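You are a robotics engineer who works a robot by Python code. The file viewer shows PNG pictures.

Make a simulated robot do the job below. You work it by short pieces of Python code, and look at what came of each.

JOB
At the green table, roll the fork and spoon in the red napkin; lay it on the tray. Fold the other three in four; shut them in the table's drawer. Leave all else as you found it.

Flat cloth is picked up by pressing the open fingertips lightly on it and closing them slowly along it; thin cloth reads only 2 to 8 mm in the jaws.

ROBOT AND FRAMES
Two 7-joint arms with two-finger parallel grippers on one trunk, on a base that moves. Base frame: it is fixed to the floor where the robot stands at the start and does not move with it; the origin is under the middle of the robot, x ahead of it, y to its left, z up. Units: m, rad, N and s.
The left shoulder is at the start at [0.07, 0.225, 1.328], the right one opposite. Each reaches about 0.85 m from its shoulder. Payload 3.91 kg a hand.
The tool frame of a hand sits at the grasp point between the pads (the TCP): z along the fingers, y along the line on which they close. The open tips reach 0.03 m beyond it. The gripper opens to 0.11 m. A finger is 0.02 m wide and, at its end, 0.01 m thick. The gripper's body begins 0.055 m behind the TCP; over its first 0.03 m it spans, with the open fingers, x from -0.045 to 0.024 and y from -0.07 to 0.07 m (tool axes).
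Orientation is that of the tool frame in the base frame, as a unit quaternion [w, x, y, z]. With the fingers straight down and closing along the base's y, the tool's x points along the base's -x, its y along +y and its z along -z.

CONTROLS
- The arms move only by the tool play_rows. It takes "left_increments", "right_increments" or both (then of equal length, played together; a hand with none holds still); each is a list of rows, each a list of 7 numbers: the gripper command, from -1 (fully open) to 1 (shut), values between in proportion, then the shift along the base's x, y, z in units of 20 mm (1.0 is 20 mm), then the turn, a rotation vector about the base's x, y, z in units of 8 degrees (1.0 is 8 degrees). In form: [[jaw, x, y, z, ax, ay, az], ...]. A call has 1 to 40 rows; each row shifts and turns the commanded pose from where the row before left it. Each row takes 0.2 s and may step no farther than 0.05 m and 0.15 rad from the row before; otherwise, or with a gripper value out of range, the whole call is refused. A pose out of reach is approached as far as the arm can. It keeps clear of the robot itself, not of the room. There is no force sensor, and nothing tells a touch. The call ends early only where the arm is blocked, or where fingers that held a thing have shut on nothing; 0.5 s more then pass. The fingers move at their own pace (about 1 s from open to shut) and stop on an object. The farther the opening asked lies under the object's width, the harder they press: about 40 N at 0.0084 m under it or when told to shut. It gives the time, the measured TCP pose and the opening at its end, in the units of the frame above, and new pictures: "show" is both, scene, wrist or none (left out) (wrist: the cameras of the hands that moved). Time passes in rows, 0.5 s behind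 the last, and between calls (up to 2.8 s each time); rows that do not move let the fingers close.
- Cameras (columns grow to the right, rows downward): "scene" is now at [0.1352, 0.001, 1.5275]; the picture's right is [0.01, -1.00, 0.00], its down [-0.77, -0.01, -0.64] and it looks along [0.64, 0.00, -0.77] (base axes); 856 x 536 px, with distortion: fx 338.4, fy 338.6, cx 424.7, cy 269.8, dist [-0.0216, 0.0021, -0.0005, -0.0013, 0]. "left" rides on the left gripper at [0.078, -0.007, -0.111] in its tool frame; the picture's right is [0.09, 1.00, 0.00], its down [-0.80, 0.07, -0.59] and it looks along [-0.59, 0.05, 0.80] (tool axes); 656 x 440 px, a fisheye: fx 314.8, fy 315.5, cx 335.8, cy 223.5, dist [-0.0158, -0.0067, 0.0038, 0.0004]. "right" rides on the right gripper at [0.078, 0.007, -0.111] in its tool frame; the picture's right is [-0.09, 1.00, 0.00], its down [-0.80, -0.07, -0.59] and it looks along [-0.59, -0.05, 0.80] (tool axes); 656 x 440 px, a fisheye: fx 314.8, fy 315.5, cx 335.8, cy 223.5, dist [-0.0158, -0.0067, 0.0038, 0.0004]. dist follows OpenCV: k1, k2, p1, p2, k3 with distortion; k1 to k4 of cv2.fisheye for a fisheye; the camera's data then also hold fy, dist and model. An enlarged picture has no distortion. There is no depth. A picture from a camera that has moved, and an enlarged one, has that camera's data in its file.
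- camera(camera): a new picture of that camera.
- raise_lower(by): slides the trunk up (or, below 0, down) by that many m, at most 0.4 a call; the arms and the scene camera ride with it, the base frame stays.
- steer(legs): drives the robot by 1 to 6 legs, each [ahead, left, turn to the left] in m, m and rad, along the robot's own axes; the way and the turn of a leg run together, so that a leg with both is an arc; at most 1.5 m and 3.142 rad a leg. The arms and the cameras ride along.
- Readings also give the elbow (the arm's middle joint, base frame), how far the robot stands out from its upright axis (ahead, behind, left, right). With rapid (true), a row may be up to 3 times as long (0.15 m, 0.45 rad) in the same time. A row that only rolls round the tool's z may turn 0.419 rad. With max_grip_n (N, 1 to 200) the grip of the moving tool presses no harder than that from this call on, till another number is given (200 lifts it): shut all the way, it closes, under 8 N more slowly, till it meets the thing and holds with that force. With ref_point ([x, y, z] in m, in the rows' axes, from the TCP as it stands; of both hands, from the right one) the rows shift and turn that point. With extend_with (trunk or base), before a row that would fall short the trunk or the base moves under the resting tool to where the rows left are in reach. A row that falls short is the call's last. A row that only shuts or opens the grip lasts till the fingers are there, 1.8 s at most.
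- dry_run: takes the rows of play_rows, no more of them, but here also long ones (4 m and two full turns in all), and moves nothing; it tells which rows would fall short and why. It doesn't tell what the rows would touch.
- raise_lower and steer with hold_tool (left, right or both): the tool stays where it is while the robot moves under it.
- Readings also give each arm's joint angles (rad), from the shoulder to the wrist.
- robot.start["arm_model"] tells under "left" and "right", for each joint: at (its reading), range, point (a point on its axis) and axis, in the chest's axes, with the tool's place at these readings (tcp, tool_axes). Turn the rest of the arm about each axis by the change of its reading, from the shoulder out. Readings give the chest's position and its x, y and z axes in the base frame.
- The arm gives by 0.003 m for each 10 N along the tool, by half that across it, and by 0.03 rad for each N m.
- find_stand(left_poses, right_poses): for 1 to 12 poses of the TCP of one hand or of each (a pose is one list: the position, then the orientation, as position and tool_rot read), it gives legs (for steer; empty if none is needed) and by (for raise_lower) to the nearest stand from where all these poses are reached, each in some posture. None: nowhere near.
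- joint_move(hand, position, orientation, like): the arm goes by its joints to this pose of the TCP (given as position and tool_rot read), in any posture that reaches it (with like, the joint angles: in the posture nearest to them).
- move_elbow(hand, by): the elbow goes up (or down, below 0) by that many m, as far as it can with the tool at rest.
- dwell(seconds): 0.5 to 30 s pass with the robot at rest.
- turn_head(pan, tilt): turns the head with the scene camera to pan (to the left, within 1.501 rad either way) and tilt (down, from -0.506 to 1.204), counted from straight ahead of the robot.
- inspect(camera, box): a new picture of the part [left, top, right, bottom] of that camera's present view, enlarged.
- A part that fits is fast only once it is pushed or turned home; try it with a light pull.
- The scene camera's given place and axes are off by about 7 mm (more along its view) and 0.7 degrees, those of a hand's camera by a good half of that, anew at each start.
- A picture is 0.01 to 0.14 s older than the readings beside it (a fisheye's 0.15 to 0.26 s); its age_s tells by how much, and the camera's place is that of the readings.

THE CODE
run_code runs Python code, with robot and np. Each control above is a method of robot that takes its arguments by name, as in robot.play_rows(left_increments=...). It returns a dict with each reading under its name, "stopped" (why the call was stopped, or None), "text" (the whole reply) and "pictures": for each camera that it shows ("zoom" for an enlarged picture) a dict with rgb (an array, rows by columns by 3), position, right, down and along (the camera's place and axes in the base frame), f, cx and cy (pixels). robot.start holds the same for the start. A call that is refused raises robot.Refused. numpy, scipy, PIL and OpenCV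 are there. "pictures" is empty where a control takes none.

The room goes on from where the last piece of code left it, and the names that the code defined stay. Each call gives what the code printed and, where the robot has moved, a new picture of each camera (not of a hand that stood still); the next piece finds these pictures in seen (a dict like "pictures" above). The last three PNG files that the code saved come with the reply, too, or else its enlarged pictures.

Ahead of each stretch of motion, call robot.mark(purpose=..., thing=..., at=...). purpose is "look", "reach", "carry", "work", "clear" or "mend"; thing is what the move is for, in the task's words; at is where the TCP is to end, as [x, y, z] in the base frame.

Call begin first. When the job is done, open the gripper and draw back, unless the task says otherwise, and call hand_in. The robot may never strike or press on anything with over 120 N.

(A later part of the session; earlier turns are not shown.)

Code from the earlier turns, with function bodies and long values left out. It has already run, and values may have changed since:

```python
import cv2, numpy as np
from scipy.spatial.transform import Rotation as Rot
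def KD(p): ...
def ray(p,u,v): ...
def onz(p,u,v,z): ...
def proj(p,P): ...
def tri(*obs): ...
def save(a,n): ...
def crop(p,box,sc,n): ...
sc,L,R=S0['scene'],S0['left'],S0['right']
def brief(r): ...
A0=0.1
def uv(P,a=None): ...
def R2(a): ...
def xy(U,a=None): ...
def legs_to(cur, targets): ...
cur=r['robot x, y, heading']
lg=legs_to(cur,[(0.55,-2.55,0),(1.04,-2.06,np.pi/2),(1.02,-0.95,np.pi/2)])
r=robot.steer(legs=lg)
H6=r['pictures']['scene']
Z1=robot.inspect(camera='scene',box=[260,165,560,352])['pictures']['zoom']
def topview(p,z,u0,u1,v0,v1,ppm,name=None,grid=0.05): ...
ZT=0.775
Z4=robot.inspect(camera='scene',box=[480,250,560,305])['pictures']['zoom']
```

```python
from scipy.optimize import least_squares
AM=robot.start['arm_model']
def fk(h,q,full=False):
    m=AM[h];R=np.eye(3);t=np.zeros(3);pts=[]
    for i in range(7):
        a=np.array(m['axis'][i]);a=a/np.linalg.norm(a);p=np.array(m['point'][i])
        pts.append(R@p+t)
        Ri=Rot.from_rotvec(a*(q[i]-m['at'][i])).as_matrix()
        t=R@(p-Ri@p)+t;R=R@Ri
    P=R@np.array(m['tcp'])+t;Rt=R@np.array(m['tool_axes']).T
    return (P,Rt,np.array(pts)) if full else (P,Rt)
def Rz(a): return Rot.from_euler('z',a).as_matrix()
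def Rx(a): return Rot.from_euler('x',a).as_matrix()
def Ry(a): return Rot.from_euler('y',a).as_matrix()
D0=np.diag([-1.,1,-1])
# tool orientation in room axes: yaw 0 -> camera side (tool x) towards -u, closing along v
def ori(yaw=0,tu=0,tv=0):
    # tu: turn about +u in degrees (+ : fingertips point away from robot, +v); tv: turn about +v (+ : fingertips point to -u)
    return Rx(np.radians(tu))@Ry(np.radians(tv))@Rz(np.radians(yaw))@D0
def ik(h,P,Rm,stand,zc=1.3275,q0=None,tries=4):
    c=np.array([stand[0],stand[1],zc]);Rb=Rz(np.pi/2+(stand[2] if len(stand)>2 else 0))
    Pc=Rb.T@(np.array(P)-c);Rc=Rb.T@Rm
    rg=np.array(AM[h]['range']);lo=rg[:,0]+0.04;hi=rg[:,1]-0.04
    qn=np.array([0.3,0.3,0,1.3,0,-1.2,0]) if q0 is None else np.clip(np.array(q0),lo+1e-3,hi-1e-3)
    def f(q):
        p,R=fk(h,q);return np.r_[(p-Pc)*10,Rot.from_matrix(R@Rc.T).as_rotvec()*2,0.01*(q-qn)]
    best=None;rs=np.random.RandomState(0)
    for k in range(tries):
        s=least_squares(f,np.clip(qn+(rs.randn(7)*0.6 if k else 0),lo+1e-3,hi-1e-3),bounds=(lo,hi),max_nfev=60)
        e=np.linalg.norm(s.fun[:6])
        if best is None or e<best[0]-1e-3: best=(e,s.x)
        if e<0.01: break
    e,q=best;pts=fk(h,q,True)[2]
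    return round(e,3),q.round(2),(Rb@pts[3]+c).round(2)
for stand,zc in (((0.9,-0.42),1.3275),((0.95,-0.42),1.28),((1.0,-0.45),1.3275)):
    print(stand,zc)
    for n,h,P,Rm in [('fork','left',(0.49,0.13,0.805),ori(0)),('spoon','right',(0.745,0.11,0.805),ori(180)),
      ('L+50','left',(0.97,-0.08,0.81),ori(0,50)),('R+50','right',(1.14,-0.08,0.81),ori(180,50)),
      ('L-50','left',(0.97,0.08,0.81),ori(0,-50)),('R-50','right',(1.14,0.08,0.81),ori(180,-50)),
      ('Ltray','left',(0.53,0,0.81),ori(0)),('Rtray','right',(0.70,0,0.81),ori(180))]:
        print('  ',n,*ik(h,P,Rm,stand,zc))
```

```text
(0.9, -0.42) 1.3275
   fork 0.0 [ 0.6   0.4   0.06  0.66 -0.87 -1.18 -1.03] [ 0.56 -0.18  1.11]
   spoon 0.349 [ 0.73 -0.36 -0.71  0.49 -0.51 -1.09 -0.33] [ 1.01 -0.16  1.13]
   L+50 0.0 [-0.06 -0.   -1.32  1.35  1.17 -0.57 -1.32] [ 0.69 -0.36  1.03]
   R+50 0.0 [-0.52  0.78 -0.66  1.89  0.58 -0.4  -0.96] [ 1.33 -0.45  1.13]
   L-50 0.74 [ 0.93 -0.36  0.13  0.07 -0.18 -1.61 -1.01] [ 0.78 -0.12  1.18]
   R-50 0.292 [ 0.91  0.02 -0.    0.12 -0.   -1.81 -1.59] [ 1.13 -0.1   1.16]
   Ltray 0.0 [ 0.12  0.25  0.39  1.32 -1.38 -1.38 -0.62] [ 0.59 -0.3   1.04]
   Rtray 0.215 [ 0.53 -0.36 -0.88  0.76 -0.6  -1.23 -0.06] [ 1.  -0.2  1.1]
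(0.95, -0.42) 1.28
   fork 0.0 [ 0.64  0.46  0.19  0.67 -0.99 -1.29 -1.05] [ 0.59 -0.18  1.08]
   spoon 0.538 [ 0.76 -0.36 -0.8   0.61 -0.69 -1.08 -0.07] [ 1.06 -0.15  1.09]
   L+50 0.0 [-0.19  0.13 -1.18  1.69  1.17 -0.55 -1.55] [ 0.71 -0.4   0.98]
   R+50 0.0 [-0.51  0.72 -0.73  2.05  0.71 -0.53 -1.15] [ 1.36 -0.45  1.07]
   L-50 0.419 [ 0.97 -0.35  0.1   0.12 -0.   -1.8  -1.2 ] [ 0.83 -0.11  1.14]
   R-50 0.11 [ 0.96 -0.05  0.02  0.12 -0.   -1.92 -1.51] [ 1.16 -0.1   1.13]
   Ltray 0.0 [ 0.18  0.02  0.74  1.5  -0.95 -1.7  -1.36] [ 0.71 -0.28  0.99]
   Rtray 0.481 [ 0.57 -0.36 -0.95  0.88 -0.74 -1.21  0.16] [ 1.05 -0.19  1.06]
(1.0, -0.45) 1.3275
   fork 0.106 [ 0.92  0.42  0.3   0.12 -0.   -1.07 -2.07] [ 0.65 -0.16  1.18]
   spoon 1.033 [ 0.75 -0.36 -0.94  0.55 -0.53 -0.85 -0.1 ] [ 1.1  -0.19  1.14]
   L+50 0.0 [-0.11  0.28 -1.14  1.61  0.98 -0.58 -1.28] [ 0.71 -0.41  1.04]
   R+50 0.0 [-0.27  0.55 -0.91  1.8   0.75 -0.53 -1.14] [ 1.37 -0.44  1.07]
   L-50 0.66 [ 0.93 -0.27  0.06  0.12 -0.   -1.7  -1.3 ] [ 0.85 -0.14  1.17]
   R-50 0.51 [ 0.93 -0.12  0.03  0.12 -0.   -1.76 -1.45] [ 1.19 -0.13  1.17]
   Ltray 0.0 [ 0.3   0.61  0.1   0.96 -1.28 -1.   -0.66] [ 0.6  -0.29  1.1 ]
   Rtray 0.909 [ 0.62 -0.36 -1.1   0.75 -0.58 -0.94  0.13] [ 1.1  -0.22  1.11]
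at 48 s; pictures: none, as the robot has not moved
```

```python
a=cv2.resize(sc['rgb'][480:536,340:520],None,fx=5,fy=5,interpolation=cv2.INTER_CUBIC)
b=cv2.resize(R['rgb'][0:56,270:450],None,fx=5,fy=5,interpolation=cv2.INTER_CUBIC)
save(np.clip(np.vstack([a,b]).astype(float)*1.6,0,255),'base.png')
for z in (0.2,0.3,0.4):
    print(z,[onz(sc,u,v,z)[:2] for u,v in [(407,501),(450,502),(364,528),(490,528)]],[onz(R,u,v,z)[:2] for u,v in [(340,15),(393,13),(300,0),(422,0)]])
Rp=seen['right']
for n,(u,v) in dict(legR=(331,193),legW=(301,198),legL=(524,180),isl=(524,116)).items(): print(n,uv(onz(Rp,u,v,0)))
print(uv(onz(H6,496,414,0)))
for stand,zc in (((0.86,-0.37),1.3275),((0.86,-0.37),1.25),((1.03,-0.38),1.3275),((1.03,-0.38),1.25)):
    print(stand,zc)
    for n,h,P,Rm in [('fork','left',(0.49,0.13,0.805),ori(0)),('spoon','right',(0.745,0.11,0.805),ori(180)),
      ('L+50','left',(0.97,-0.08,0.81),ori(0,50)),('R+50','right',(1.14,-0.08,0.81),ori(180,50)),
      ('L-45','left',(0.97,0.05,0.81),ori(0,-45)),('R-45','right',(1.14,0.05,0.81),ori(180,-45)),
      ('Ltray','left',(0.53,0,0.81),ori(0)),('Rtray','right',(0.70,0,0.81),ori(180))]:
        print('  ',n,*ik(h,P,Rm,stand,zc))
```

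```text
0.2 [array([0.2473, 0.0587]), array([ 0.2453, -0.082 ]), array([0.1745, 0.191 ]), array([ 0.1767, -0.2056])] [array([ 0.261 , -0.0721]), array([0.2609, 0.0551]), array([ 0.2114, -0.1627]), array([0.2247, 0.129 ])]
0.3 [array([0.2389, 0.0544]), array([ 0.237 , -0.0757]), array([0.1716, 0.1767]), array([ 0.1736, -0.19  ])] [array([ 0.264 , -0.0736]), array([0.2639, 0.0377]), array([ 0.2207, -0.1528]), array([0.2323, 0.1023])]
0.4 [array([0.2304, 0.05  ]), array([ 0.2287, -0.0695]), array([0.1686, 0.1624]), array([ 0.1705, -0.1744])] [array([ 0.267 , -0.0751]), array([0.267 , 0.0203]), array([ 0.2299, -0.1429]), array([0.2399, 0.0757])]
legR [ 1.2203 -0.0972  0.    ]
legW [ 1.334  -0.0872 -0.    ]
legL [ 0.4321 -0.1002  0.    ]
isl [ 0.4852 -0.3729  0.    ]
[ 1.2349 -0.1058  0.    ]
(0.86, -0.37) 1.3275
   fork 0.0 [ 0.37  0.36  0.13  1.   -1.13 -1.25 -0.72] [ 0.53 -0.18  1.08]
   spoon 0.0 [ 0.55 -0.33 -0.63  0.7  -0.34 -1.32 -0.54] [ 0.98 -0.14  1.1 ]
   L+50 0.0 [-0.15 -0.13 -1.35  1.24  1.25 -0.46 -1.35] [ 0.69 -0.34  1.04]
   R+50 0.0 [-0.73  0.87 -0.56  1.92  0.61 -0.27 -0.9 ] [ 1.31 -0.42  1.17]
   L-45 0.848 [ 0.37 -0.36 -0.47  0.91  0.49 -1.92 -1.47] [ 0.75 -0.19  1.08]
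   R-45 0.0 [ 0.77  0.16  0.36  0.19 -1.12 -1.97 -0.65] [ 1.14 -0.08  1.13]
   Ltray 0.0 [-0.09 -0.01  0.51  1.63 -1.09 -1.53 -0.99] [ 0.63 -0.31  1.03]
   Rtray 0.0 [ 0.3  -0.29 -0.84  1.04 -0.35 -1.45 -0.34] [ 0.99 -0.21  1.06]
(0.86, -0.37) 1.25
   fork 0.0 [ 0.34  0.06  0.53  1.35 -0.86 -1.73 -1.23] [ 0.61 -0.19  0.97]
   spoon 0.0 [ 0.48 -0.33 -0.54  1.   -0.45 -1.58 -0.49] [ 0.98 -0.16  1.01]
   L+50 0.0 [ 0.83 -0.01 -2.03  1.69 -0.23 -1.73  0.68] [ 0.66 -0.09  1.04]
   R+50 0.0 [-0.98  0.96 -0.34  2.21  0.61 -0.38 -0.94] [ 1.33 -0.44  1.14]
   L-45 0.771 [ 0.38 -0.36 -0.54  1.04  0.56 -1.97 -1.47] [ 0.75 -0.18  1.  ]
   R-45 0.049 [ 1.4  -0.02  2.53  0.77  1.43  1.06  2.61] [ 1.09 -0.01  1.18]
   Ltray 0.0 [-0.07 -0.21  0.57  1.92 -0.66 -1.79 -1.51] [ 0.69 -0.31  0.95]
   Rtray 0.0 [ 0.25 -0.32 -0.77  1.28 -0.41 -1.68 -0.34] [ 0.98 -0.22  0.98]
(1.03, -0.38) 1.3275
   fork 0.0 [ 0.66  0.57  0.19  0.41 -0.73 -1.1  -1.42] [ 0.64 -0.14  1.14]
   spoon 0.95 [ 0.67 -0.36 -1.06  0.67 -0.57 -0.89  0.06] [ 1.13 -0.13  1.12]
   L+50 0.0 [-0.36  0.35 -1.06  1.75  1.   -0.41 -1.36] [ 0.72 -0.41  1.06]
   R+50 0.0 [-0.43  0.47 -0.96  1.83  0.91 -0.4  -1.29] [ 1.38 -0.42  1.07]
   L-45 0.0 [ 0.68 -0.24  0.1   0.41 -0.4  -1.9  -0.97] [ 0.87 -0.11  1.11]
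   R-45 0.002 [ 0.66 -0.2  -0.27  0.43  0.68 -1.97 -1.98] [ 1.19 -0.12  1.11]
   Ltray 0.001 [ 0.05  0.61  0.35  1.15 -1.37 -1.01 -0.69] [ 0.63 -0.28  1.09]
   Rtray 0.923 [ 0.51 -0.36 -1.19  0.87 -0.52 -1.    0.17] [ 1.13 -0.17  1.09]
(1.03, -0.38) 1.25
   fork 0.0 [ 0.64  0.61  0.3   0.63 -1.17 -1.28 -1.04] [ 0.63 -0.15  1.07]
   spoon 0.846 [ 0.79 -0.36 -1.04  0.75 -0.83 -0.94  0.32] [ 1.13 -0.11  1.06]
   L+50 0.0 [-0.47  0.33 -1.02  2.03  1.08 -0.46 -1.64] [ 0.72 -0.43  0.99]
   R+50 0.0 [-0.55  0.48 -0.91  2.11  0.97 -0.47 -1.54] [ 1.38 -0.45  1.01]
   L-45 0.25 [ 0.93 -0.2   0.36  0.07 -1.   -1.97 -0.37] [ 0.86 -0.06  1.09]
   R-45 0.217 [ 1.42 -0.34  2.53  0.8   1.43  0.88  2.87] [ 1.17 -0.03  1.19]
   Ltray 0.0 [ 0.24  0.05  0.98  1.54 -0.89 -1.79 -1.66] [ 0.77 -0.23  0.96]
   Rtray 0.88 [ 0.54 -0.36 -1.12  1.02 -0.69 -1.13  0.31] [ 1.13 -0.16  1.02]
at 48 s; pictures: base.png
```

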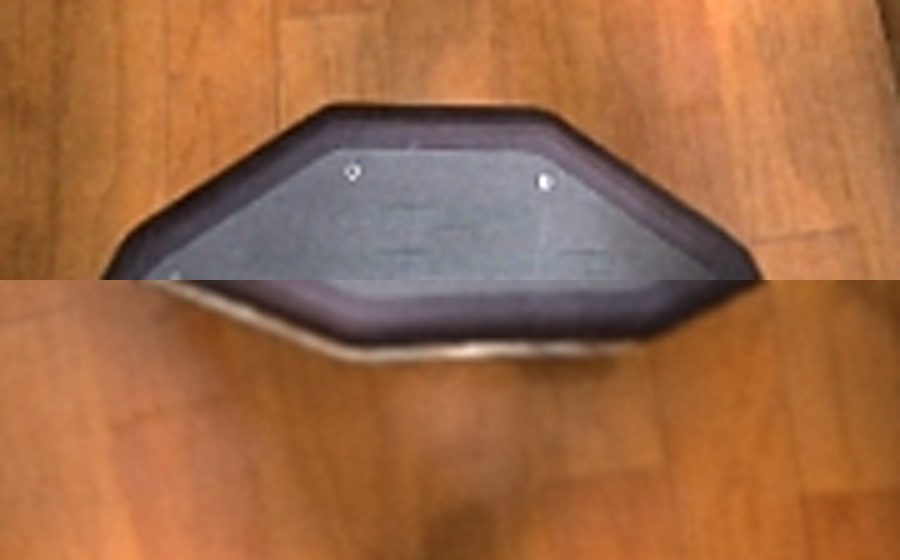

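```python
from scipy.interpolate import PchipInterpolator
from scipy.spatial.transform import Slerp
RA=Rz(A0)
CMD={};LAST={}
def q2R(q): return Rot.from_quat([q[1],q[2],q[3],q[0]]).as_matrix()
def meas(h,r=None):
    r=r or LAST['r']; return RA.T@np.array(r[h+'_position']),RA.T@q2R(r[h+'_tool_rot'])
def sync(r,hands=('left','right')):
    LAST['r']=r
    for h in hands:
        P,Rm=meas(h,r); CMD[h]=[P,Rm,CMD[h][2] if h in CMD else 0.11]
def angs(Rm):
    tu,tv,yaw=Rot.from_matrix(Rm@D0.T).as_euler('XYZ',degrees=True); return np.array([yaw,tu,tv]).round(1)
def st(r=None):
    r=r or LAST['r'];b=r['robot x, y, heading']
    print('t',r['time_s'],'stop',r['stopped'],'stand',uv(b[:2]).round(3),round(b[2]-A0-np.pi/2,3),'chest z',r['chest position'][2])
    for h in ('left','right'):
        P,Rm=meas(h,r)
        print(' ',h,P.round(4),angs(Rm),'err mm',((P-CMD[h][0])*1000).round(1),'w',r[h+'_grip_width'],'q',np.round(r[h+'_joint angles'],2),'elb',uv(r[h+'_elbow']).round(2))
def traj(h,wps,start=None):
    # wps: (rows, position or None, rotation or None, width or None); smooth through the points
    P,Rm,w=start or CMD[h];T=[0];Ps=[np.array(P)];Rs=[Rm];Ws=[w]
    for n,p,rm,ww in wps:
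        T.append(T[-1]+n);Ps.append(Ps[-1] if p is None else np.array(p,float));Rs.append(Rs[-1] if rm is None else rm);Ws.append(Ws[-1] if ww is None else ww)
    t=np.arange(1,T[-1]+1)
    Pi=PchipInterpolator(T,np.array(Ps))(t);Ri=Slerp(T,Rot.from_matrix(np.array(Rs)))(t).as_matrix();Wi=np.interp(t,T,Ws)
    return [[Pi[i],Ri[i],float(Wi[i])] for i in range(len(t))]
def rows(h,tr):
    P,Rm,w=CMD[h];out=[]
    for p,rm,ww in tr:
        d=RA@(p-P)/0.02;a=RA@Rot.from_matrix(rm@Rm.T).as_rotvec()/np.radians(8)
        out.append([float(np.clip(1-2*ww/0.11,-1,1))]+[float(x) for x in d]+[float(x) for x in a]);P,Rm=p,rm
    return out
def play(L=None,R=None,show='none',dry=False,**kw):
    T={h:list(t) for h,t in (('left',L),('right',R)) if t is not None}
    n=max(len(t) for t in T.values())
    for h in T: T[h]+= [T[h][-1]]*(n-len(T[h]))
    RW={h:rows(h,T[h]) for h in T}
    for h in RW:
        a=np.array(RW[h]);ms=np.linalg.norm(a[:,1:4],axis=1).max()*0.02;mr=np.linalg.norm(a[:,4:],axis=1).max()*np.radians(8)
        if dry or ms>0.05 or mr>0.15: print(h,'rows',n,'max step',round(ms,4),round(mr,3))
    if dry:
        k=int(np.ceil(n/40))
        if k>1:
            idx=list(range(k-1,n,k)); idx+=[] if idx[-1]==n-1 else [n-1]
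            RW={h:rows(h,[T[h][i] for i in idx[-40:]]) for h in T}
        print(robot.dry_run(**{h+'_increments':RW[h] for h in RW})['text']);return
    for i in range(0,n,40):
        r=robot.play_rows(**{h+'_increments':RW[h][i:i+40] for h in RW},show=show if i+40>=n else 'none',**kw)
        LAST['r']=r
        for h in T: CMD[h]=list(T[h][min(i+40,n)-1])
        if r['stopped']:
            print('STOPPED',r['stopped']);sync(r,tuple(T));break
    st(r);return r
def mark(p,t,U): robot.mark(purpose=p,thing=t,at=[float(x) for x in xy(U)])
def drive(u,v,dphi=0,**kw):
    b0=LAST['r']['robot x, y, heading'];old={h:meas(h) for h in CMD}
    r=robot.steer(legs=legs_to(b0,[(u,v,np.pi/2+dphi)]),**kw);sync(r);st(r);return r
sync(r);st()
b=uv(r['robot x, y, heading'][:2])
mark('reach','fork and spoon',(0.49,0.13,0.81))
tl=traj('left',[(12,(b[0]-0.22,b[1]+0.41,0.92),ori(0),0.05)])
tr=traj('right',[(12,(b[0]+0.03,b[1]+0.41,0.92),ori(180),0.05)])
print(angs(CMD['left'][1]))
play(tl,tr)
robot.turn_head(pan=0.15,tilt=1.05)
r=drive(0.86,-0.38)
```

```text
t 47.6 stop None stand [ 1.055 -0.97 ] -0.009 chest z 1.3275
  left [ 0.8392 -0.5839  0.831 ] [89.4 -0.2  0. ] err mm [0. 0. 0.] w 0.11 q [-0.23 -0.    0.    1.83 -0.04 -1.6   0.04] elb [ 0.83 -0.95  1.03]
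  right [ 1.1529 -0.607   0.8863] [89.4 -0.2  0. ] err mm [0. 0. 0.] w 0.11 q [-0.16  0.11 -0.47  1.95  0.12 -1.76  0.36] elb [ 1.31 -0.93  1.03]
[89.4 -0.2  0. ]
t 50.7 stop None stand [ 1.055 -0.97 ] -0.009 chest z 1.3272
  left [ 0.8389 -0.5795  0.8535] [66.9 -0.  -0.2] err mm [  3.8 -19.4 -66.5] w 0.095 q [-0.22 -0.01  0.02  1.88 -0.08 -1.67 -0.34] elb [ 0.84 -0.94  1.03]
  right [ 1.1414 -0.5999  0.8922] [104.4  -0.3  -0.2] err mm [ 56.3 -39.8 -27.8] w 0.095 q [-0.16 -0.13 -0.21  1.89 -0.7  -1.82  0.61] elb [ 1.24 -0.93  1.03]
t 56.3 stop None stand [ 0.865 -0.38 ] -0.006 chest z 1.3272
  left [0.6421 0.0103 0.8536] [67.4 -0.1 -0.1] err mm [0. 0. 0.] w 0.095 q [-0.21 -0.01  0.02  1.88 -0.08 -1.67 -0.34] elb [ 0.64 -0.35  1.03]
  right [ 0.9454 -0.0083  0.8926] [104.9  -0.3  -0.2] err mm [0. 0. 0.] w 0.095 q [-0.16 -0.13 -0.21  1.89 -0.7  -1.82  0.6 ] elb [ 1.05 -0.34  1.03]
at 56 s; pictures: scene, right, left
```

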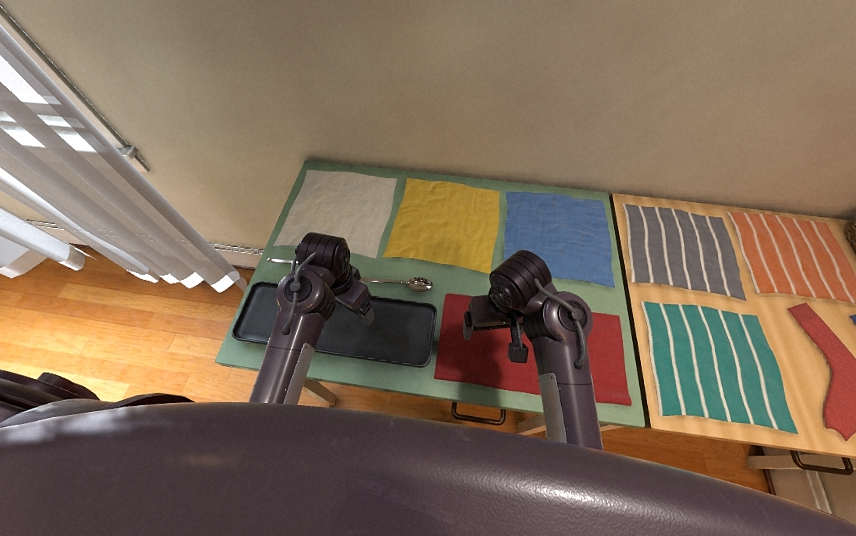

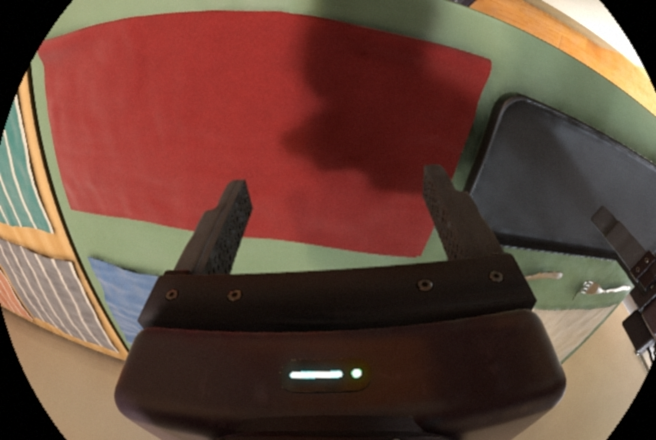

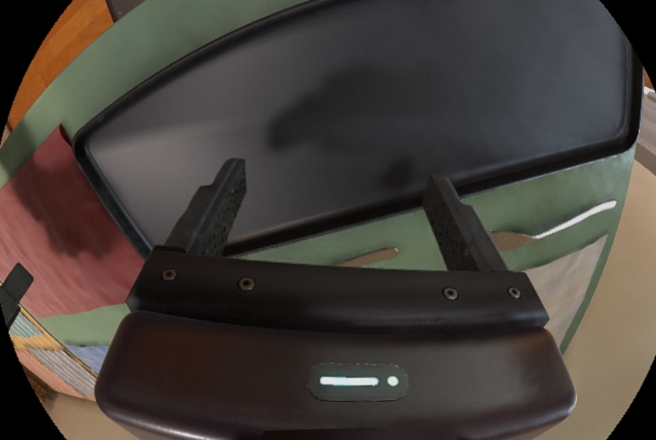

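```python
def play(L=None,R=None,show='none',dry=False,check=True,**kw):
    T={h:list(t) for h,t in (('left',L),('right',R)) if t is not None}
    n=max(len(t) for t in T.values())
    for h in T: T[h]+= [T[h][-1]]*(n-len(T[h]))
    RW={h:rows(h,T[h]) for h in T}
    for h in RW:
        a=np.array(RW[h]);ms=np.linalg.norm(a[:,1:4],axis=1).max()*0.02;mr=np.linalg.norm(a[:,4:],axis=1).max()*np.radians(8)
        if dry or ms>0.05 or mr>0.15: print(h,'rows',n,'max step',round(ms,4),round(mr,3))
    if dry:
        k=int(np.ceil(n/40));RD=RW
        if k>1:
            idx=list(range(n-1,-1,-k))[::-1]
            RD={h:rows(h,[T[h][i] for i in idx]) for h in T}
        d=robot.dry_run(**{h+'_increments':RD[h] for h in RD});print(d['text']);return d
    for i in range(0,n,40):
        r=robot.play_rows(**{h+'_increments':RW[h][i:i+40] for h in RW},show=show if i+40>=n else 'none',**kw)
        LAST['r']=r
        extra=[l for l in r['text'].split('\n') if l.split(':')[0] not in robot.start]
        if extra: print('NOTE',extra)
        for h in T: CMD[h]=list(T[h][min(i+40,n)-1])
        off=max(np.linalg.norm(meas(h)[0]-CMD[h][0]) for h in T)
        if r['stopped'] or off>0.012 or any('short' in l for l in extra):
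            print('ENDED EARLY',r['stopped'],off);sync(r,tuple(T));st(r);raise RuntimeError('ended early')
    st(r);return r
for h in CMD: CMD[h][2]=0.095
ZS=robot.inspect(camera='scene',box=[210,150,650,426])['pictures']['zoom']
topview(ZS,ZT,0.33,1.33,-0.2,0.55,1100,'top2.png')
Lp,Rp,Sp=seen['left'],seen['right'],seen['scene']
for n,o in dict(redNL=((Sp,435,378),(Lp,61,124),(Rp,491,61)),redNR=((Sp,631,405),(Rp,38,48)),redFL=((Sp,444,294),(Rp,418,256)),redFR=((Sp,620,316),(Rp,71,209)),forkend=((Sp,267,260),(Lp,616,204)),spend=((Lp,398,252),(Rp,563,275))).items():
    X,e=tri(*o);print(n,uv(X),e)
tl=traj('left',[(12,(0.49,0.12,0.88),ori(0),0.05)])
tr=traj('right',[(12,(0.75,0.10,0.88),ori(180),0.05)])
d=play(tl,tr,dry=True);print(d.keys())
```

```text
redNL [ 0.8473 -0.0951  0.7783] [0.0072, 0.0021, 0.0072]
redNR [ 1.2814 -0.0828  0.7457] [0.0069, 0.0069]
redFL [0.8487 0.094  0.7886] [0.0001, 0.0001]
redFR [1.2769 0.126  0.7475] [0.0098, 0.0098]
forkend [0.3919 0.1265 0.7802] [0.0005, 0.0005]
spend [0.6215 0.1104 0.7769] [0.0005, 0.0005]
left rows 12 max step 0.0158 0.098
right rows 12 max step 0.0186 0.109
right hand would fall short: row 1, 2, 3, 4, 5, 6, 7, 8, 9, 10, 11, 12 (row 1: the arm would meet the robot's body; short by 0.017 m and 0.105 rad; another posture of the arm reaches the last pose; with extend_with the robot looks for a place from which the rows are in reach)
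dict_keys(['stopped', 'text', 'right hand would fall short', 'pictures'])
at 56 s; pictures: scene, top2.png
```

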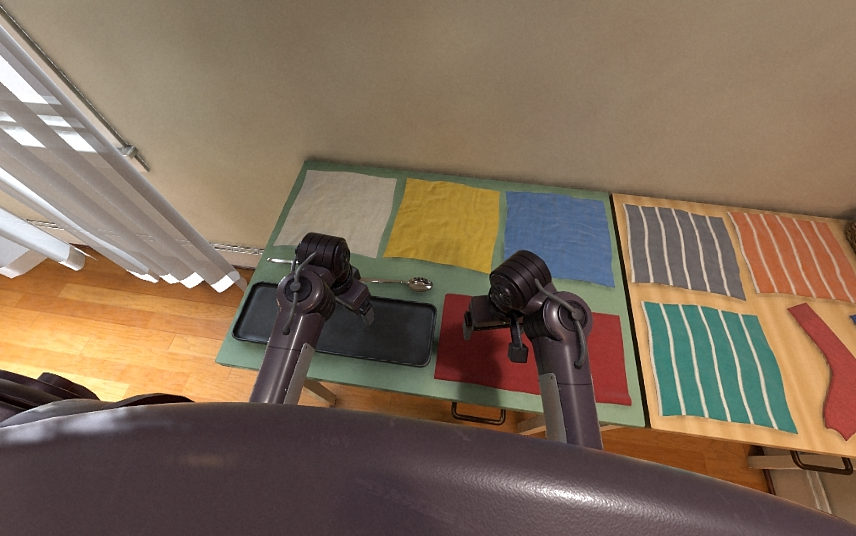

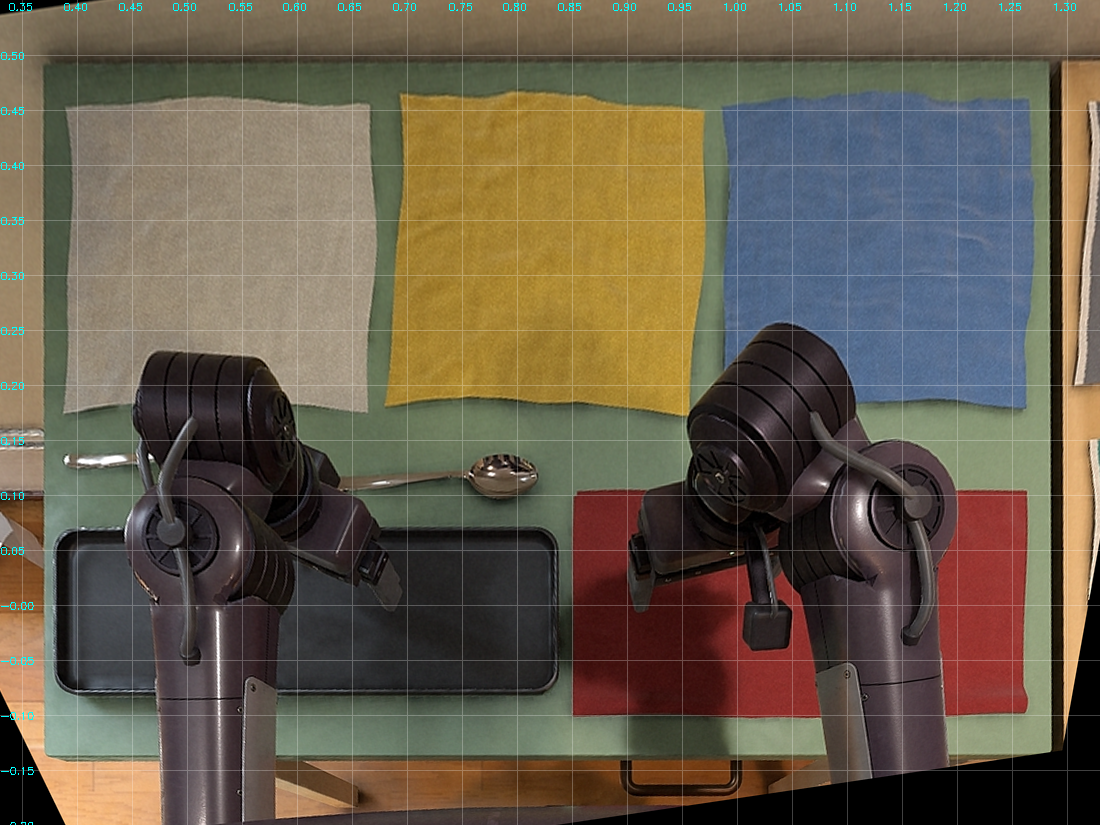

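```python
P,Rm,w=CMD['right']
for nm,wps in dict(
 fwd_then_turn=[(4,(0.93,0.07,0.885),None,None),(10,(0.75,0.10,0.87),ori(180),0.05)],
 fwd_only=[(4,(0.93,0.07,0.885),None,None),(10,(0.75,0.10,0.87),None,0.05)],
 other_way=[(14,(0.75,0.10,0.87),ori(0),0.05)],
 down_fwd=[(4,(0.95,0.05,0.87),None,None),(10,(0.75,0.10,0.85),ori(180),0.05),(4,(0.75,0.10,0.806),None,None)],
 ).items():
    print(nm);play(None,traj('right',wps),dry=True)
```

```text
fwd_then_turn
right rows 14 max step 0.0273 0.131
right hand would fall short: row 6, 7, 8, 9, 10, 11, 12, 13, 14 (row 6: the arm would meet the robot's body; short by 0.011 m and 0.14 rad; another posture of the arm reaches the last pose; with extend_with the robot looks for a place from which the rows are in reach)
fwd_only
right rows 14 max step 0.0273 0.0
right hand would fall short: row 10, 11, 12, 13, 14 (row 10: the arm would meet the robot's body; short by 0.02 m and 0.0 rad; another posture of the arm reaches the last pose; with extend_with the robot looks for a place from which the rows are in reach)
other_way
right rows 14 max step 0.016 0.131
right hand would fall short: row 9, 10, 11, 12, 13, 14 (row 9: the arm would meet the robot's body; short by 0.016 m and 0.122 rad; the last pose is in reach with the trunk moved by -0.2 m; with extend_with the robot looks for a place from which the rows are in reach)
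down_fwd
right rows 18 max step 0.0302 0.131
right hand would fall short: row 7, 8, 9, 10, 11, 12, 13, 14 (row 7: the arm would meet the robot's body; short by 0.013 m and 0.07 rad; the last pose is in reach with the trunk moved by -0.1 m; with extend_with the robot looks for a place from which the rows are in reach)
at 56 s; pictures: scene
```

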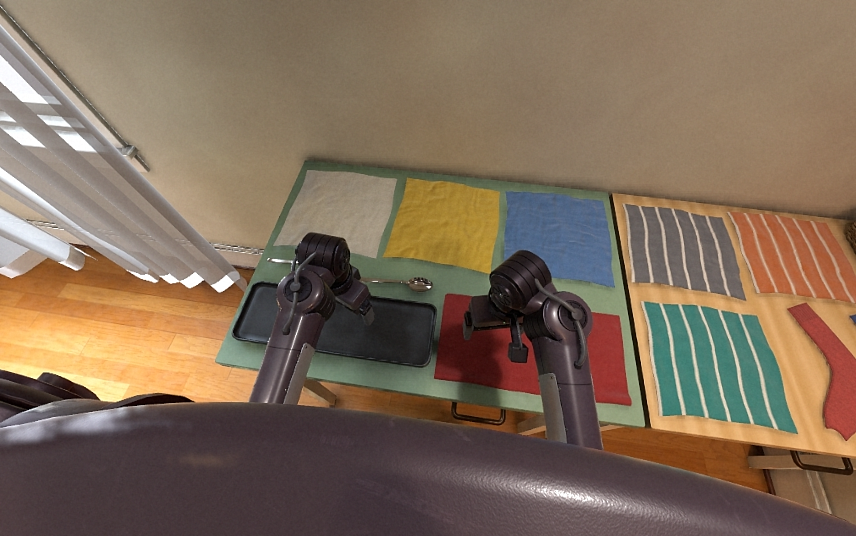

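```python
mark('reach','fork and spoon',(0.49,0.13,0.81))
r=drive(0.88,-0.37,0.35)
tl=traj('left',[(12,(0.485,0.125,0.87),ori(0),0.045)])
tr=traj('right',[(12,(0.745,0.10,0.87),ori(180),0.045)])
d=play(tl,tr,dry=True)
tl=traj('left',[(12,(0.485,0.125,0.87),ori(0),0.045),(4,(0.485,0.125,0.805),None,None)])
tr=traj('right',[(12,(0.745,0.10,0.87),ori(180),0.045),(4,(0.745,0.10,0.805),None,None)])
d=play(tl,tr,dry=True)
```

```text
t 57.8 stop None stand [ 0.879 -0.37 ] 0.348 chest z 1.3272
  left [ 0.536  -0.0826  0.8539] [87.8 -0.  -0.2] err mm [0. 0. 0.] w 0.095 q [-0.22 -0.01  0.02  1.88 -0.08 -1.67 -0.34] elb [ 0.66 -0.42  1.03]
  right [0.827  0.0053 0.893 ] [125.2  -0.2  -0.3] err mm [0. 0. 0.] w 0.095 q [-0.16 -0.13 -0.21  1.9  -0.7  -1.82  0.6 ] elb [ 1.04 -0.27  1.03]
left rows 12 max step 0.0179 0.128
right rows 12 max step 0.0106 0.08
right hand would fall short: row 1, 2, 3, 4, 5, 6, 7, 8, 9, 10, 11, 12 (row 1: the arm would meet the robot's body; short by 0.01 m and 0.07 rad; another posture of the arm reaches the last pose; with extend_with the robot looks for a place from which the rows are in reach)
left rows 16 max step 0.0306 0.128
right rows 16 max step 0.0206 0.08
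right hand would fall short: row 1, 2, 3, 4, 5, 6, 7, 8, 9, 10, 11, 12 (row 1: the arm would meet the robot's body; short by 0.017 m and 0.07 rad; another posture of the arm reaches the last pose; with extend_with the robot looks for a place from which the rows are in reach)
at 58 s; pictures: scene, right, left
```

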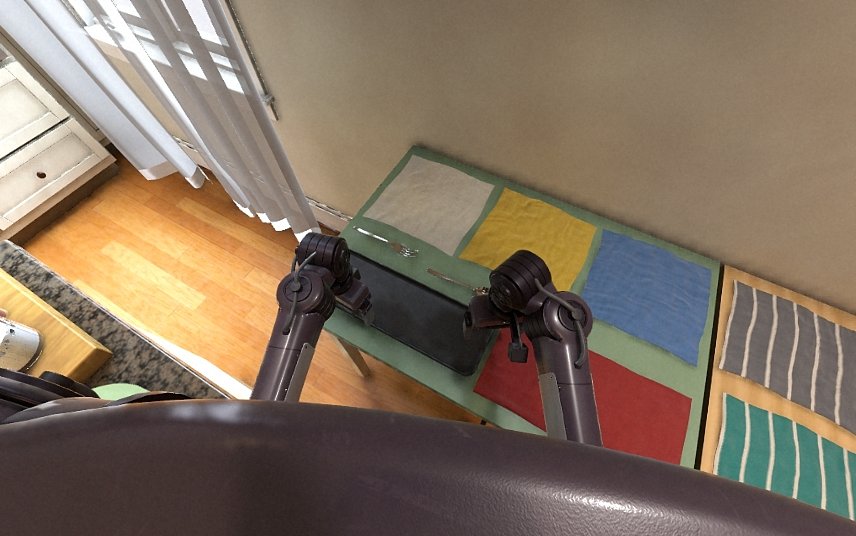

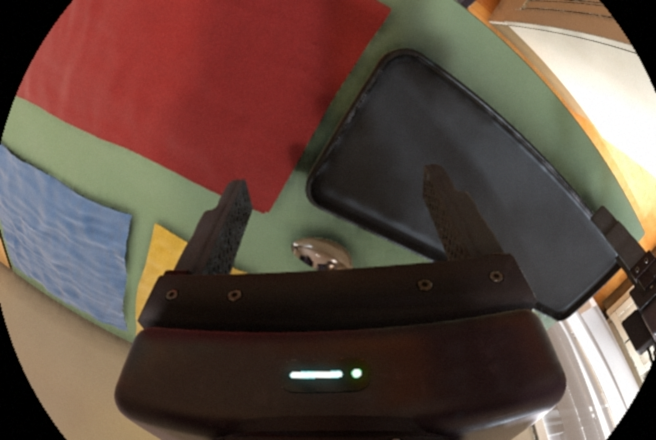

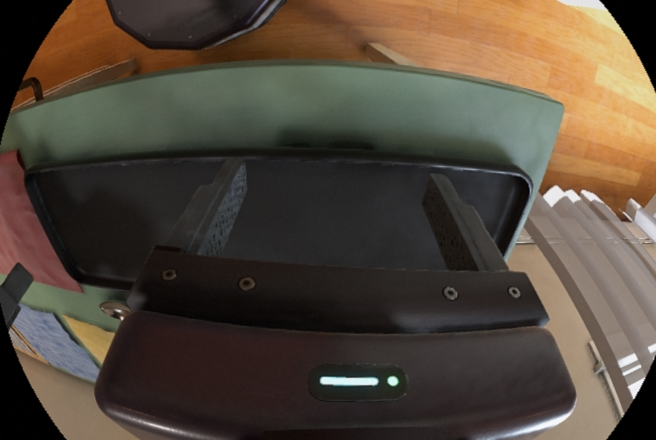

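```python
P,Rm,w=CMD['right']
for nm,wps in dict(
 fwd_then_turn=[(4,(0.785,0.08,0.875),None,None),(8,(0.745,0.10,0.86),ori(180),0.045)],
 tilt=[(4,(0.80,0.06,0.885),ori(125,15),None),(8,(0.745,0.10,0.86),ori(180),0.045)],
 tilt2=[(4,(0.80,0.06,0.885),ori(125,20,10),None),(6,(0.76,0.10,0.87),ori(170,15,5),0.045),(4,(0.745,0.10,0.85),ori(180),0.045)],
 fwd_only=[(4,(0.785,0.08,0.875),None,None),(8,(0.745,0.10,0.86),None,0.045)],
 other=[(4,(0.785,0.08,0.875),ori(95),None),(12,(0.745,0.10,0.86),ori(0),0.045)],
 ).items():
    print(nm);play(None,traj('right',wps+[(3,(0.745,0.10,0.805),None,None)]),dry=True)
```

```text
fwd_then_turn
right rows 15 max step 0.0277 0.119
right hand would fall short: row 7, 8, 9, 10, 11, 12 (row 7: the arm would meet the robot's body; short by 0.007 m and 0.105 rad; another posture of the arm reaches the last pose; with extend_with the robot looks for a place from which the rows are in reach)
tilt
right rows 15 max step 0.0229 0.124
every row is in reach
tilt2
right rows 17 max step 0.0185 0.131
every row is in reach
fwd_only
right rows 15 max step 0.0277 0.0
every row is in reach
other
right rows 19 max step 0.0275 0.138
every row is in reach
at 58 s; pictures: scene
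```

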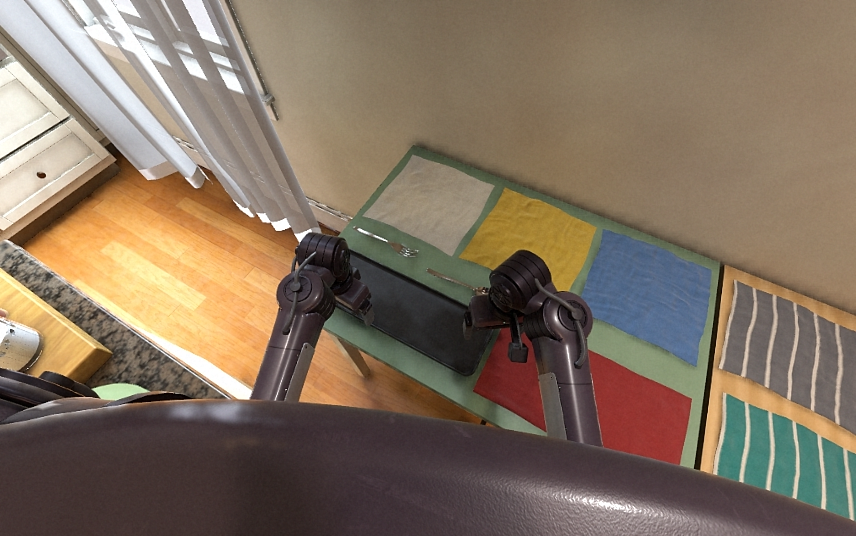

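```python
tl=traj('left',[(12,(0.485,0.125,0.85),ori(0),0.045)])
tr=traj('right',[(4,(0.80,0.06,0.885),ori(125,15),None),(8,(0.745,0.10,0.85),ori(180),0.045)])
d=play(tl,tr,dry=True)
if 'every row' in d['text']:
    r=play(tl,tr)
```

```text
left rows 12 max step 0.0178 0.128
right rows 12 max step 0.0178 0.124
every row is in reach
NOTE ["left joints allow a turn about the tool's z of: [3.665, -5.76]", "right joints allow a turn about the tool's z of: [3.665, -3.491]"]
t 60.8 stop None stand [ 0.879 -0.37 ] 0.348 chest z 1.3272
  left [0.4843 0.1256 0.8504] [-0.2 -0.   0. ] err mm [-0.7  0.6  0.4] w 0.045 q [ 0.59  0.05 -0.02  0.91 -0.64 -1.48 -1.3 ] elb [ 0.57 -0.21  1.09]
  right [0.7448 0.1004 0.8502] [-179.9   -0.2    0. ] err mm [-0.2  0.4  0.2] w 0.045 q [ 0.35 -0.12 -0.24  1.22 -1.05 -1.6   0.09] elb [ 0.99 -0.13  1.06]
at 61 s; pictures: scene, right, left
```

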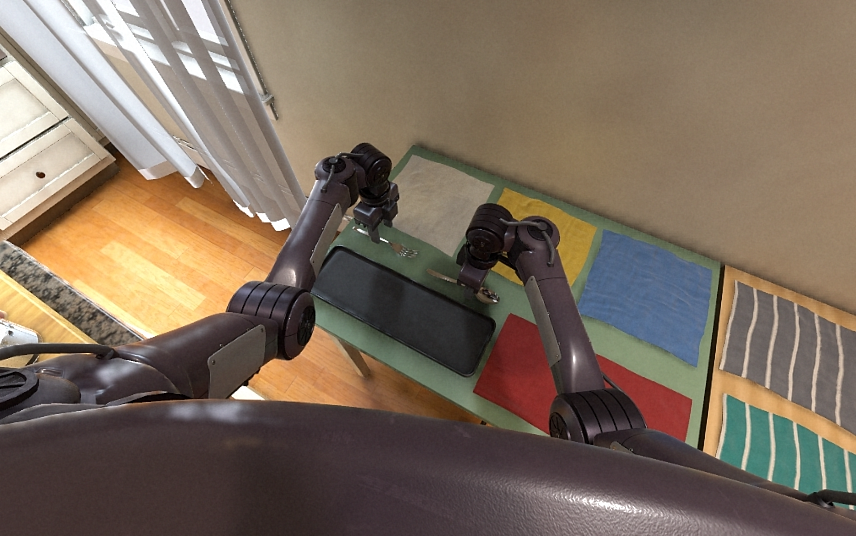

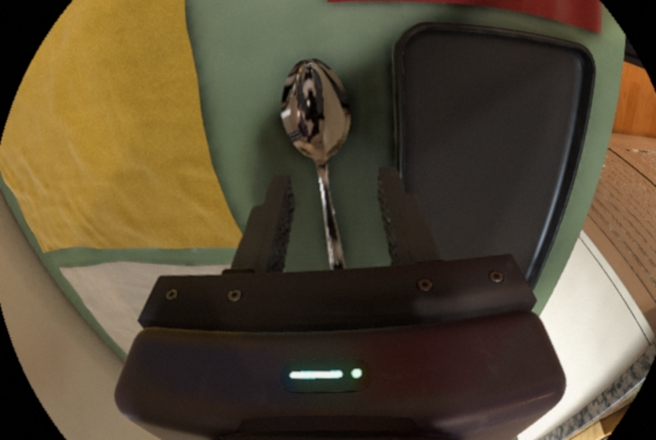

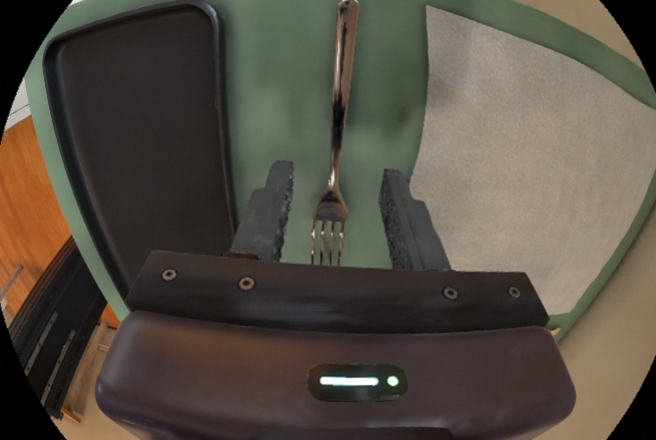

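```python
PA=dict(seen)
L2,R2p=PA['left'],PA['right']
# previous wrist pictures (Lp,Rp from stand A)
for n,o in dict(whiteNL=((L2,427,5),(Lp,608,234)),whiteNR_sc=((R2p,61,268),(PA['scene'],451,256)),whiteNL0=((L2,427,5),(PA['scene'],362,216)),yelNL=((R2p,47,252),(PA['scene'],459,257)),redNL=((R2p,601,33),(Rp,491,61)),redFL=((R2p,328,1),(Rp,418,256))).items():
    X,e=tri(*o);print(n,uv(X),e)
print('start pics',tri((L,305,138),(R,620,145)))
a=topview(L2,0.78,0.37,0.62,0.04,0.22,2400,None,0.02)
b=topview(R2p,0.782,0.62,0.87,0.02,0.20,2400,None,0.02)
save(np.vstack([a,b]),'cut.png')
for p,h in ((L2,'left'),(R2p,'right')):
    P,Rm=meas(h)
    pts=[xy(P+Rm@np.array([x,y,0.03])) for y in (-0.0225,0.0225) for x in (-0.01,0.01)]
    print(h,proj(p,pts))
a=cv2.resize(L2['rgb'][130:280,240:440],None,fx=3,fy=3,interpolation=cv2.INTER_CUBIC)
b=cv2.resize(R2p['rgb'][130:280,240:440],None,fx=3,fy=3,interpolation=cv2.INTER_CUBIC)
save(np.hstack([a,b]),'tips.png')
```

```text
whiteNL [0.3871 0.1694 0.7765] [0.0003, 0.0003]
whiteNR_sc [0.7458 0.1217 0.9265] [0.0572, 0.0572]
whiteNL0 [0.3893 0.1732 0.7762] [0.0047, 0.0047]
yelNL [0.76   0.1138 0.9365] [0.0509, 0.0509]
redNL [ 0.8393 -0.0914  0.7795] [0.0031, 0.0031]
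redFL [0.8405 0.099  0.7792] [0.0045, 0.0045]
start pics (array([0.3729, 0.205 , 0.7728]), [0.0014, 0.0014])
left [[291.0233 195.19  ]
 [291.6379 161.0513]
 [375.1869 201.5612]
 [381.2315 168.2614]]
right [[295.8036 202.2856]
 [289.6585 168.9516]
 [380.1906 195.8595]
 [379.5169 161.6532]]
at 61 s; pictures: cut.png, tips.png
```

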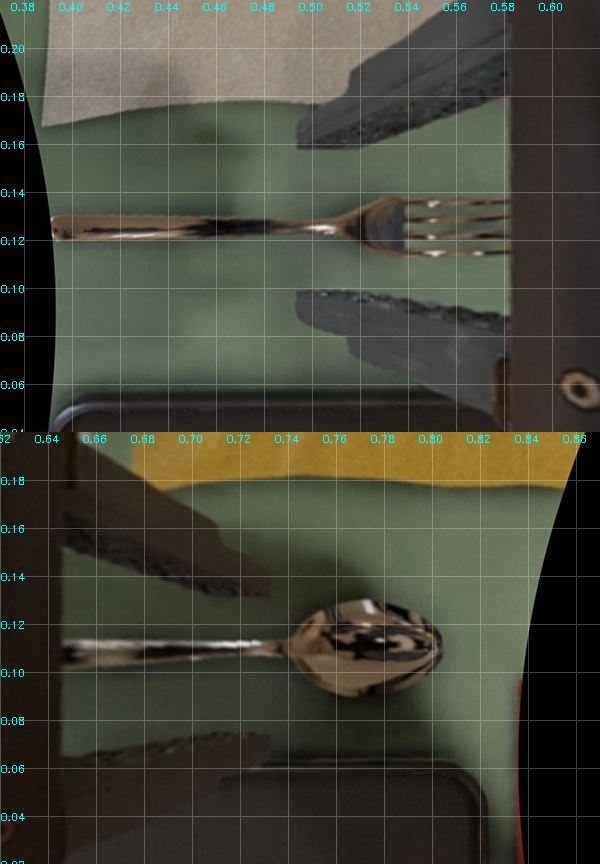

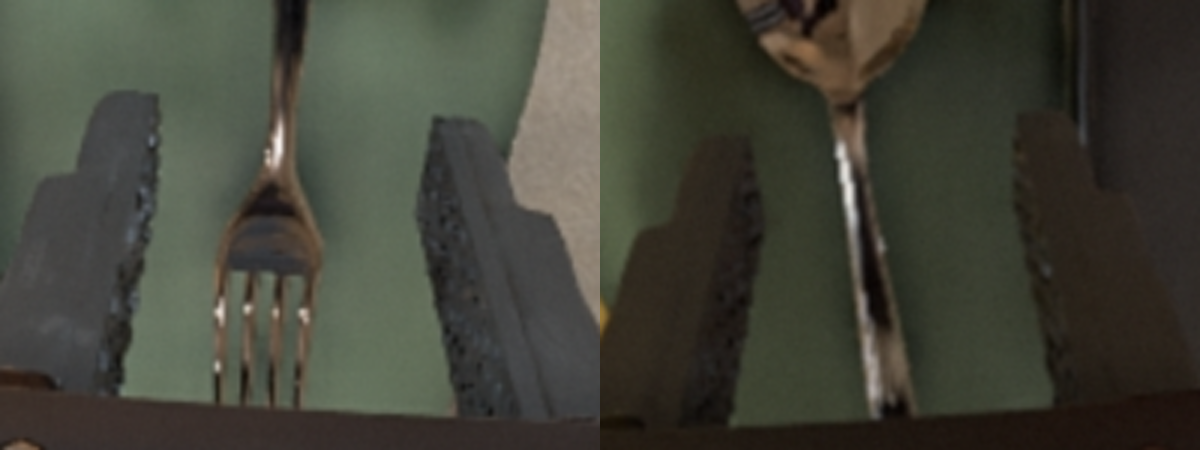

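```python
def cal(p,h):
    p=dict(p)
    if h=='right': p['cy']=p['cy']+6.2
    if h=='left': p['cx']=p['cx']+2;p['cy']=p['cy']+0.8
    return p
tl=traj('left',[(4,(0.485,0.1255,0.8125),None,0.03),(2,(0.485,0.1255,0.807),None,None),(1,None,None,None),(1,None,None,0.0)])
tr=traj('right',[(4,(0.727,0.110,0.8125),None,0.03),(2,(0.727,0.110,0.807),None,None),(1,None,None,None),(1,None,None,0.0)])
r=play(tl,tr,max_grip_n=20)
```

```text
NOTE ["left joints allow a turn about the tool's z of: [2.443, -6.283]", "right joints allow a turn about the tool's z of: [1.745, -4.712]"]
t 64.6 stop None stand [ 0.879 -0.37 ] 0.348 chest z 1.3272
  left [0.4845 0.1269 0.8099] [ 0.1 -0.   0. ] err mm [-0.5  1.4  2.9] w 0.0063 q [ 0.64  0.08 -0.12  0.73 -0.56 -1.32 -1.32] elb [ 0.56 -0.21  1.1 ]
  right [0.7267 0.1106 0.8097] [-180.   -0.    0.] err mm [-0.3  0.6  2.7] w 0.0055 q [ 0.47 -0.06 -0.44  1.   -0.88 -1.38  0.07] elb [ 0.99 -0.09  1.07]
at 65 s; pictures: scene, right, left
```

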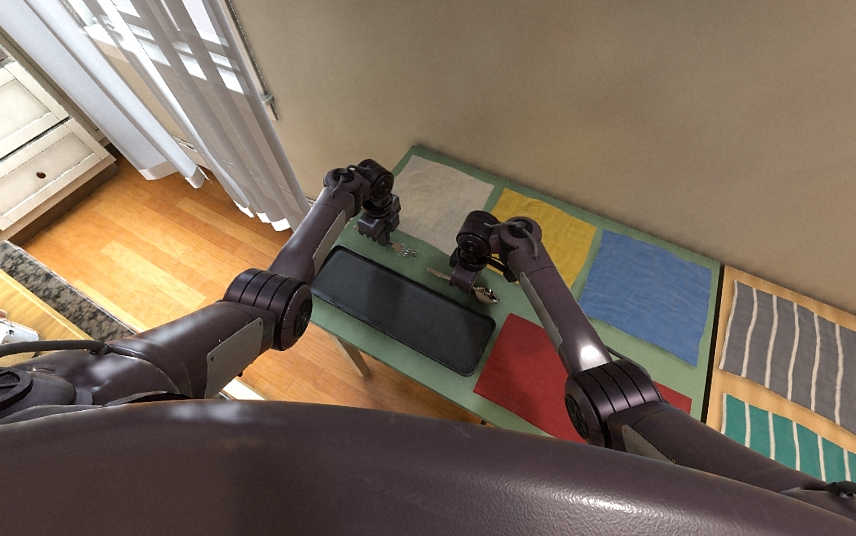

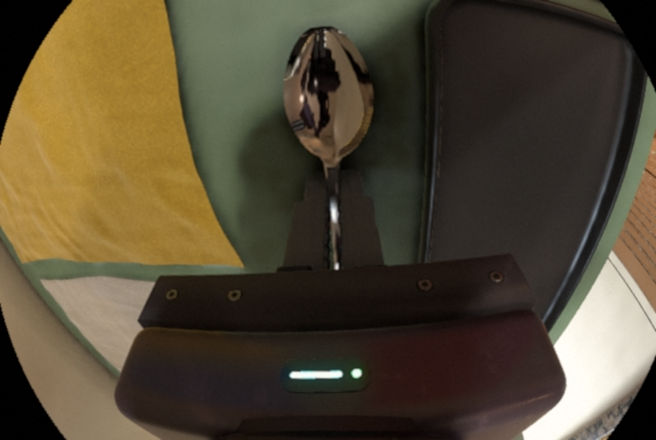

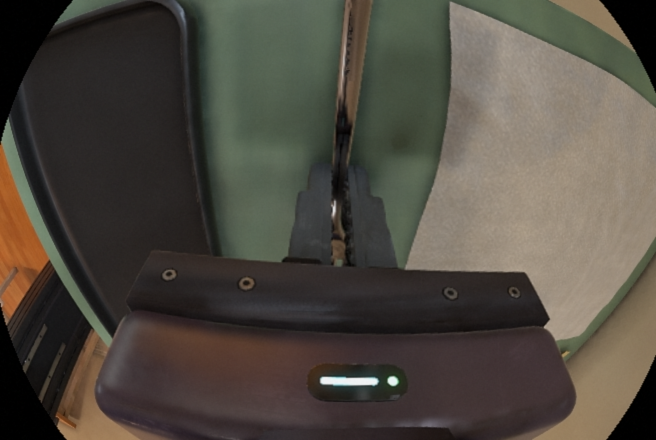

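```python
ZT=0.78;ZC=0.81
mark('carry','fork and spoon to the red napkin',(1.09,0.03,0.813))
tl=traj('left',[(4,(0.485,0.1255,0.85),None,None)])
tr=traj('right',[(4,(0.727,0.110,0.85),None,None)])
d=play(tl,tr,dry=True)
if 'every row' in d['text']:
    r=play(tl,tr)
    r=drive(1.035,-0.385,0)
    r=robot.turn_head(pan=0.0,tilt=0.95);LAST['r']=r
```

```text
left rows 4 max step 0.0108 0.0
right rows 4 max step 0.0108 0.0
every row is in reach
NOTE ["left joints allow a turn about the tool's z of: [3.665, -6.109]", "right joints allow a turn about the tool's z of: [2.094, -4.712]"]
t 65.9 stop None stand [ 0.879 -0.37 ] 0.348 chest z 1.327
  left [0.4841 0.1265 0.8499] [ 0.1 -0.   0. ] err mm [-0.9  1.  -0.1] w 0.0063 q [ 0.6   0.05 -0.03  0.9  -0.65 -1.48 -1.28] elb [ 0.57 -0.21  1.09]
  right [0.7269 0.1109 0.8502] [-180.    -0.    -0.1] err mm [-0.1  0.9  0.2] w 0.0056 q [ 0.44 -0.12 -0.29  1.12 -1.05 -1.55  0.15] elb [ 0.98 -0.11  1.07]
t 67.9 stop None stand [ 1.035 -0.385] 0.01 chest z 1.327
  left [0.8302 0.2159 0.8497] [-19.5  -0.    0. ] err mm [0. 0. 0.] w 0.0063 q [ 0.6   0.05 -0.03  0.9  -0.65 -1.47 -1.28] elb [ 0.79 -0.13  1.09]
  right [1.0531 0.1193 0.8495] [160.4  -0.    0. ] err mm [0. 0. 0.] w 0.0056 q [ 0.44 -0.12 -0.3   1.12 -1.05 -1.55  0.15] elb [ 1.22 -0.17  1.07]
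at 69 s; pictures: scene, right, left
```

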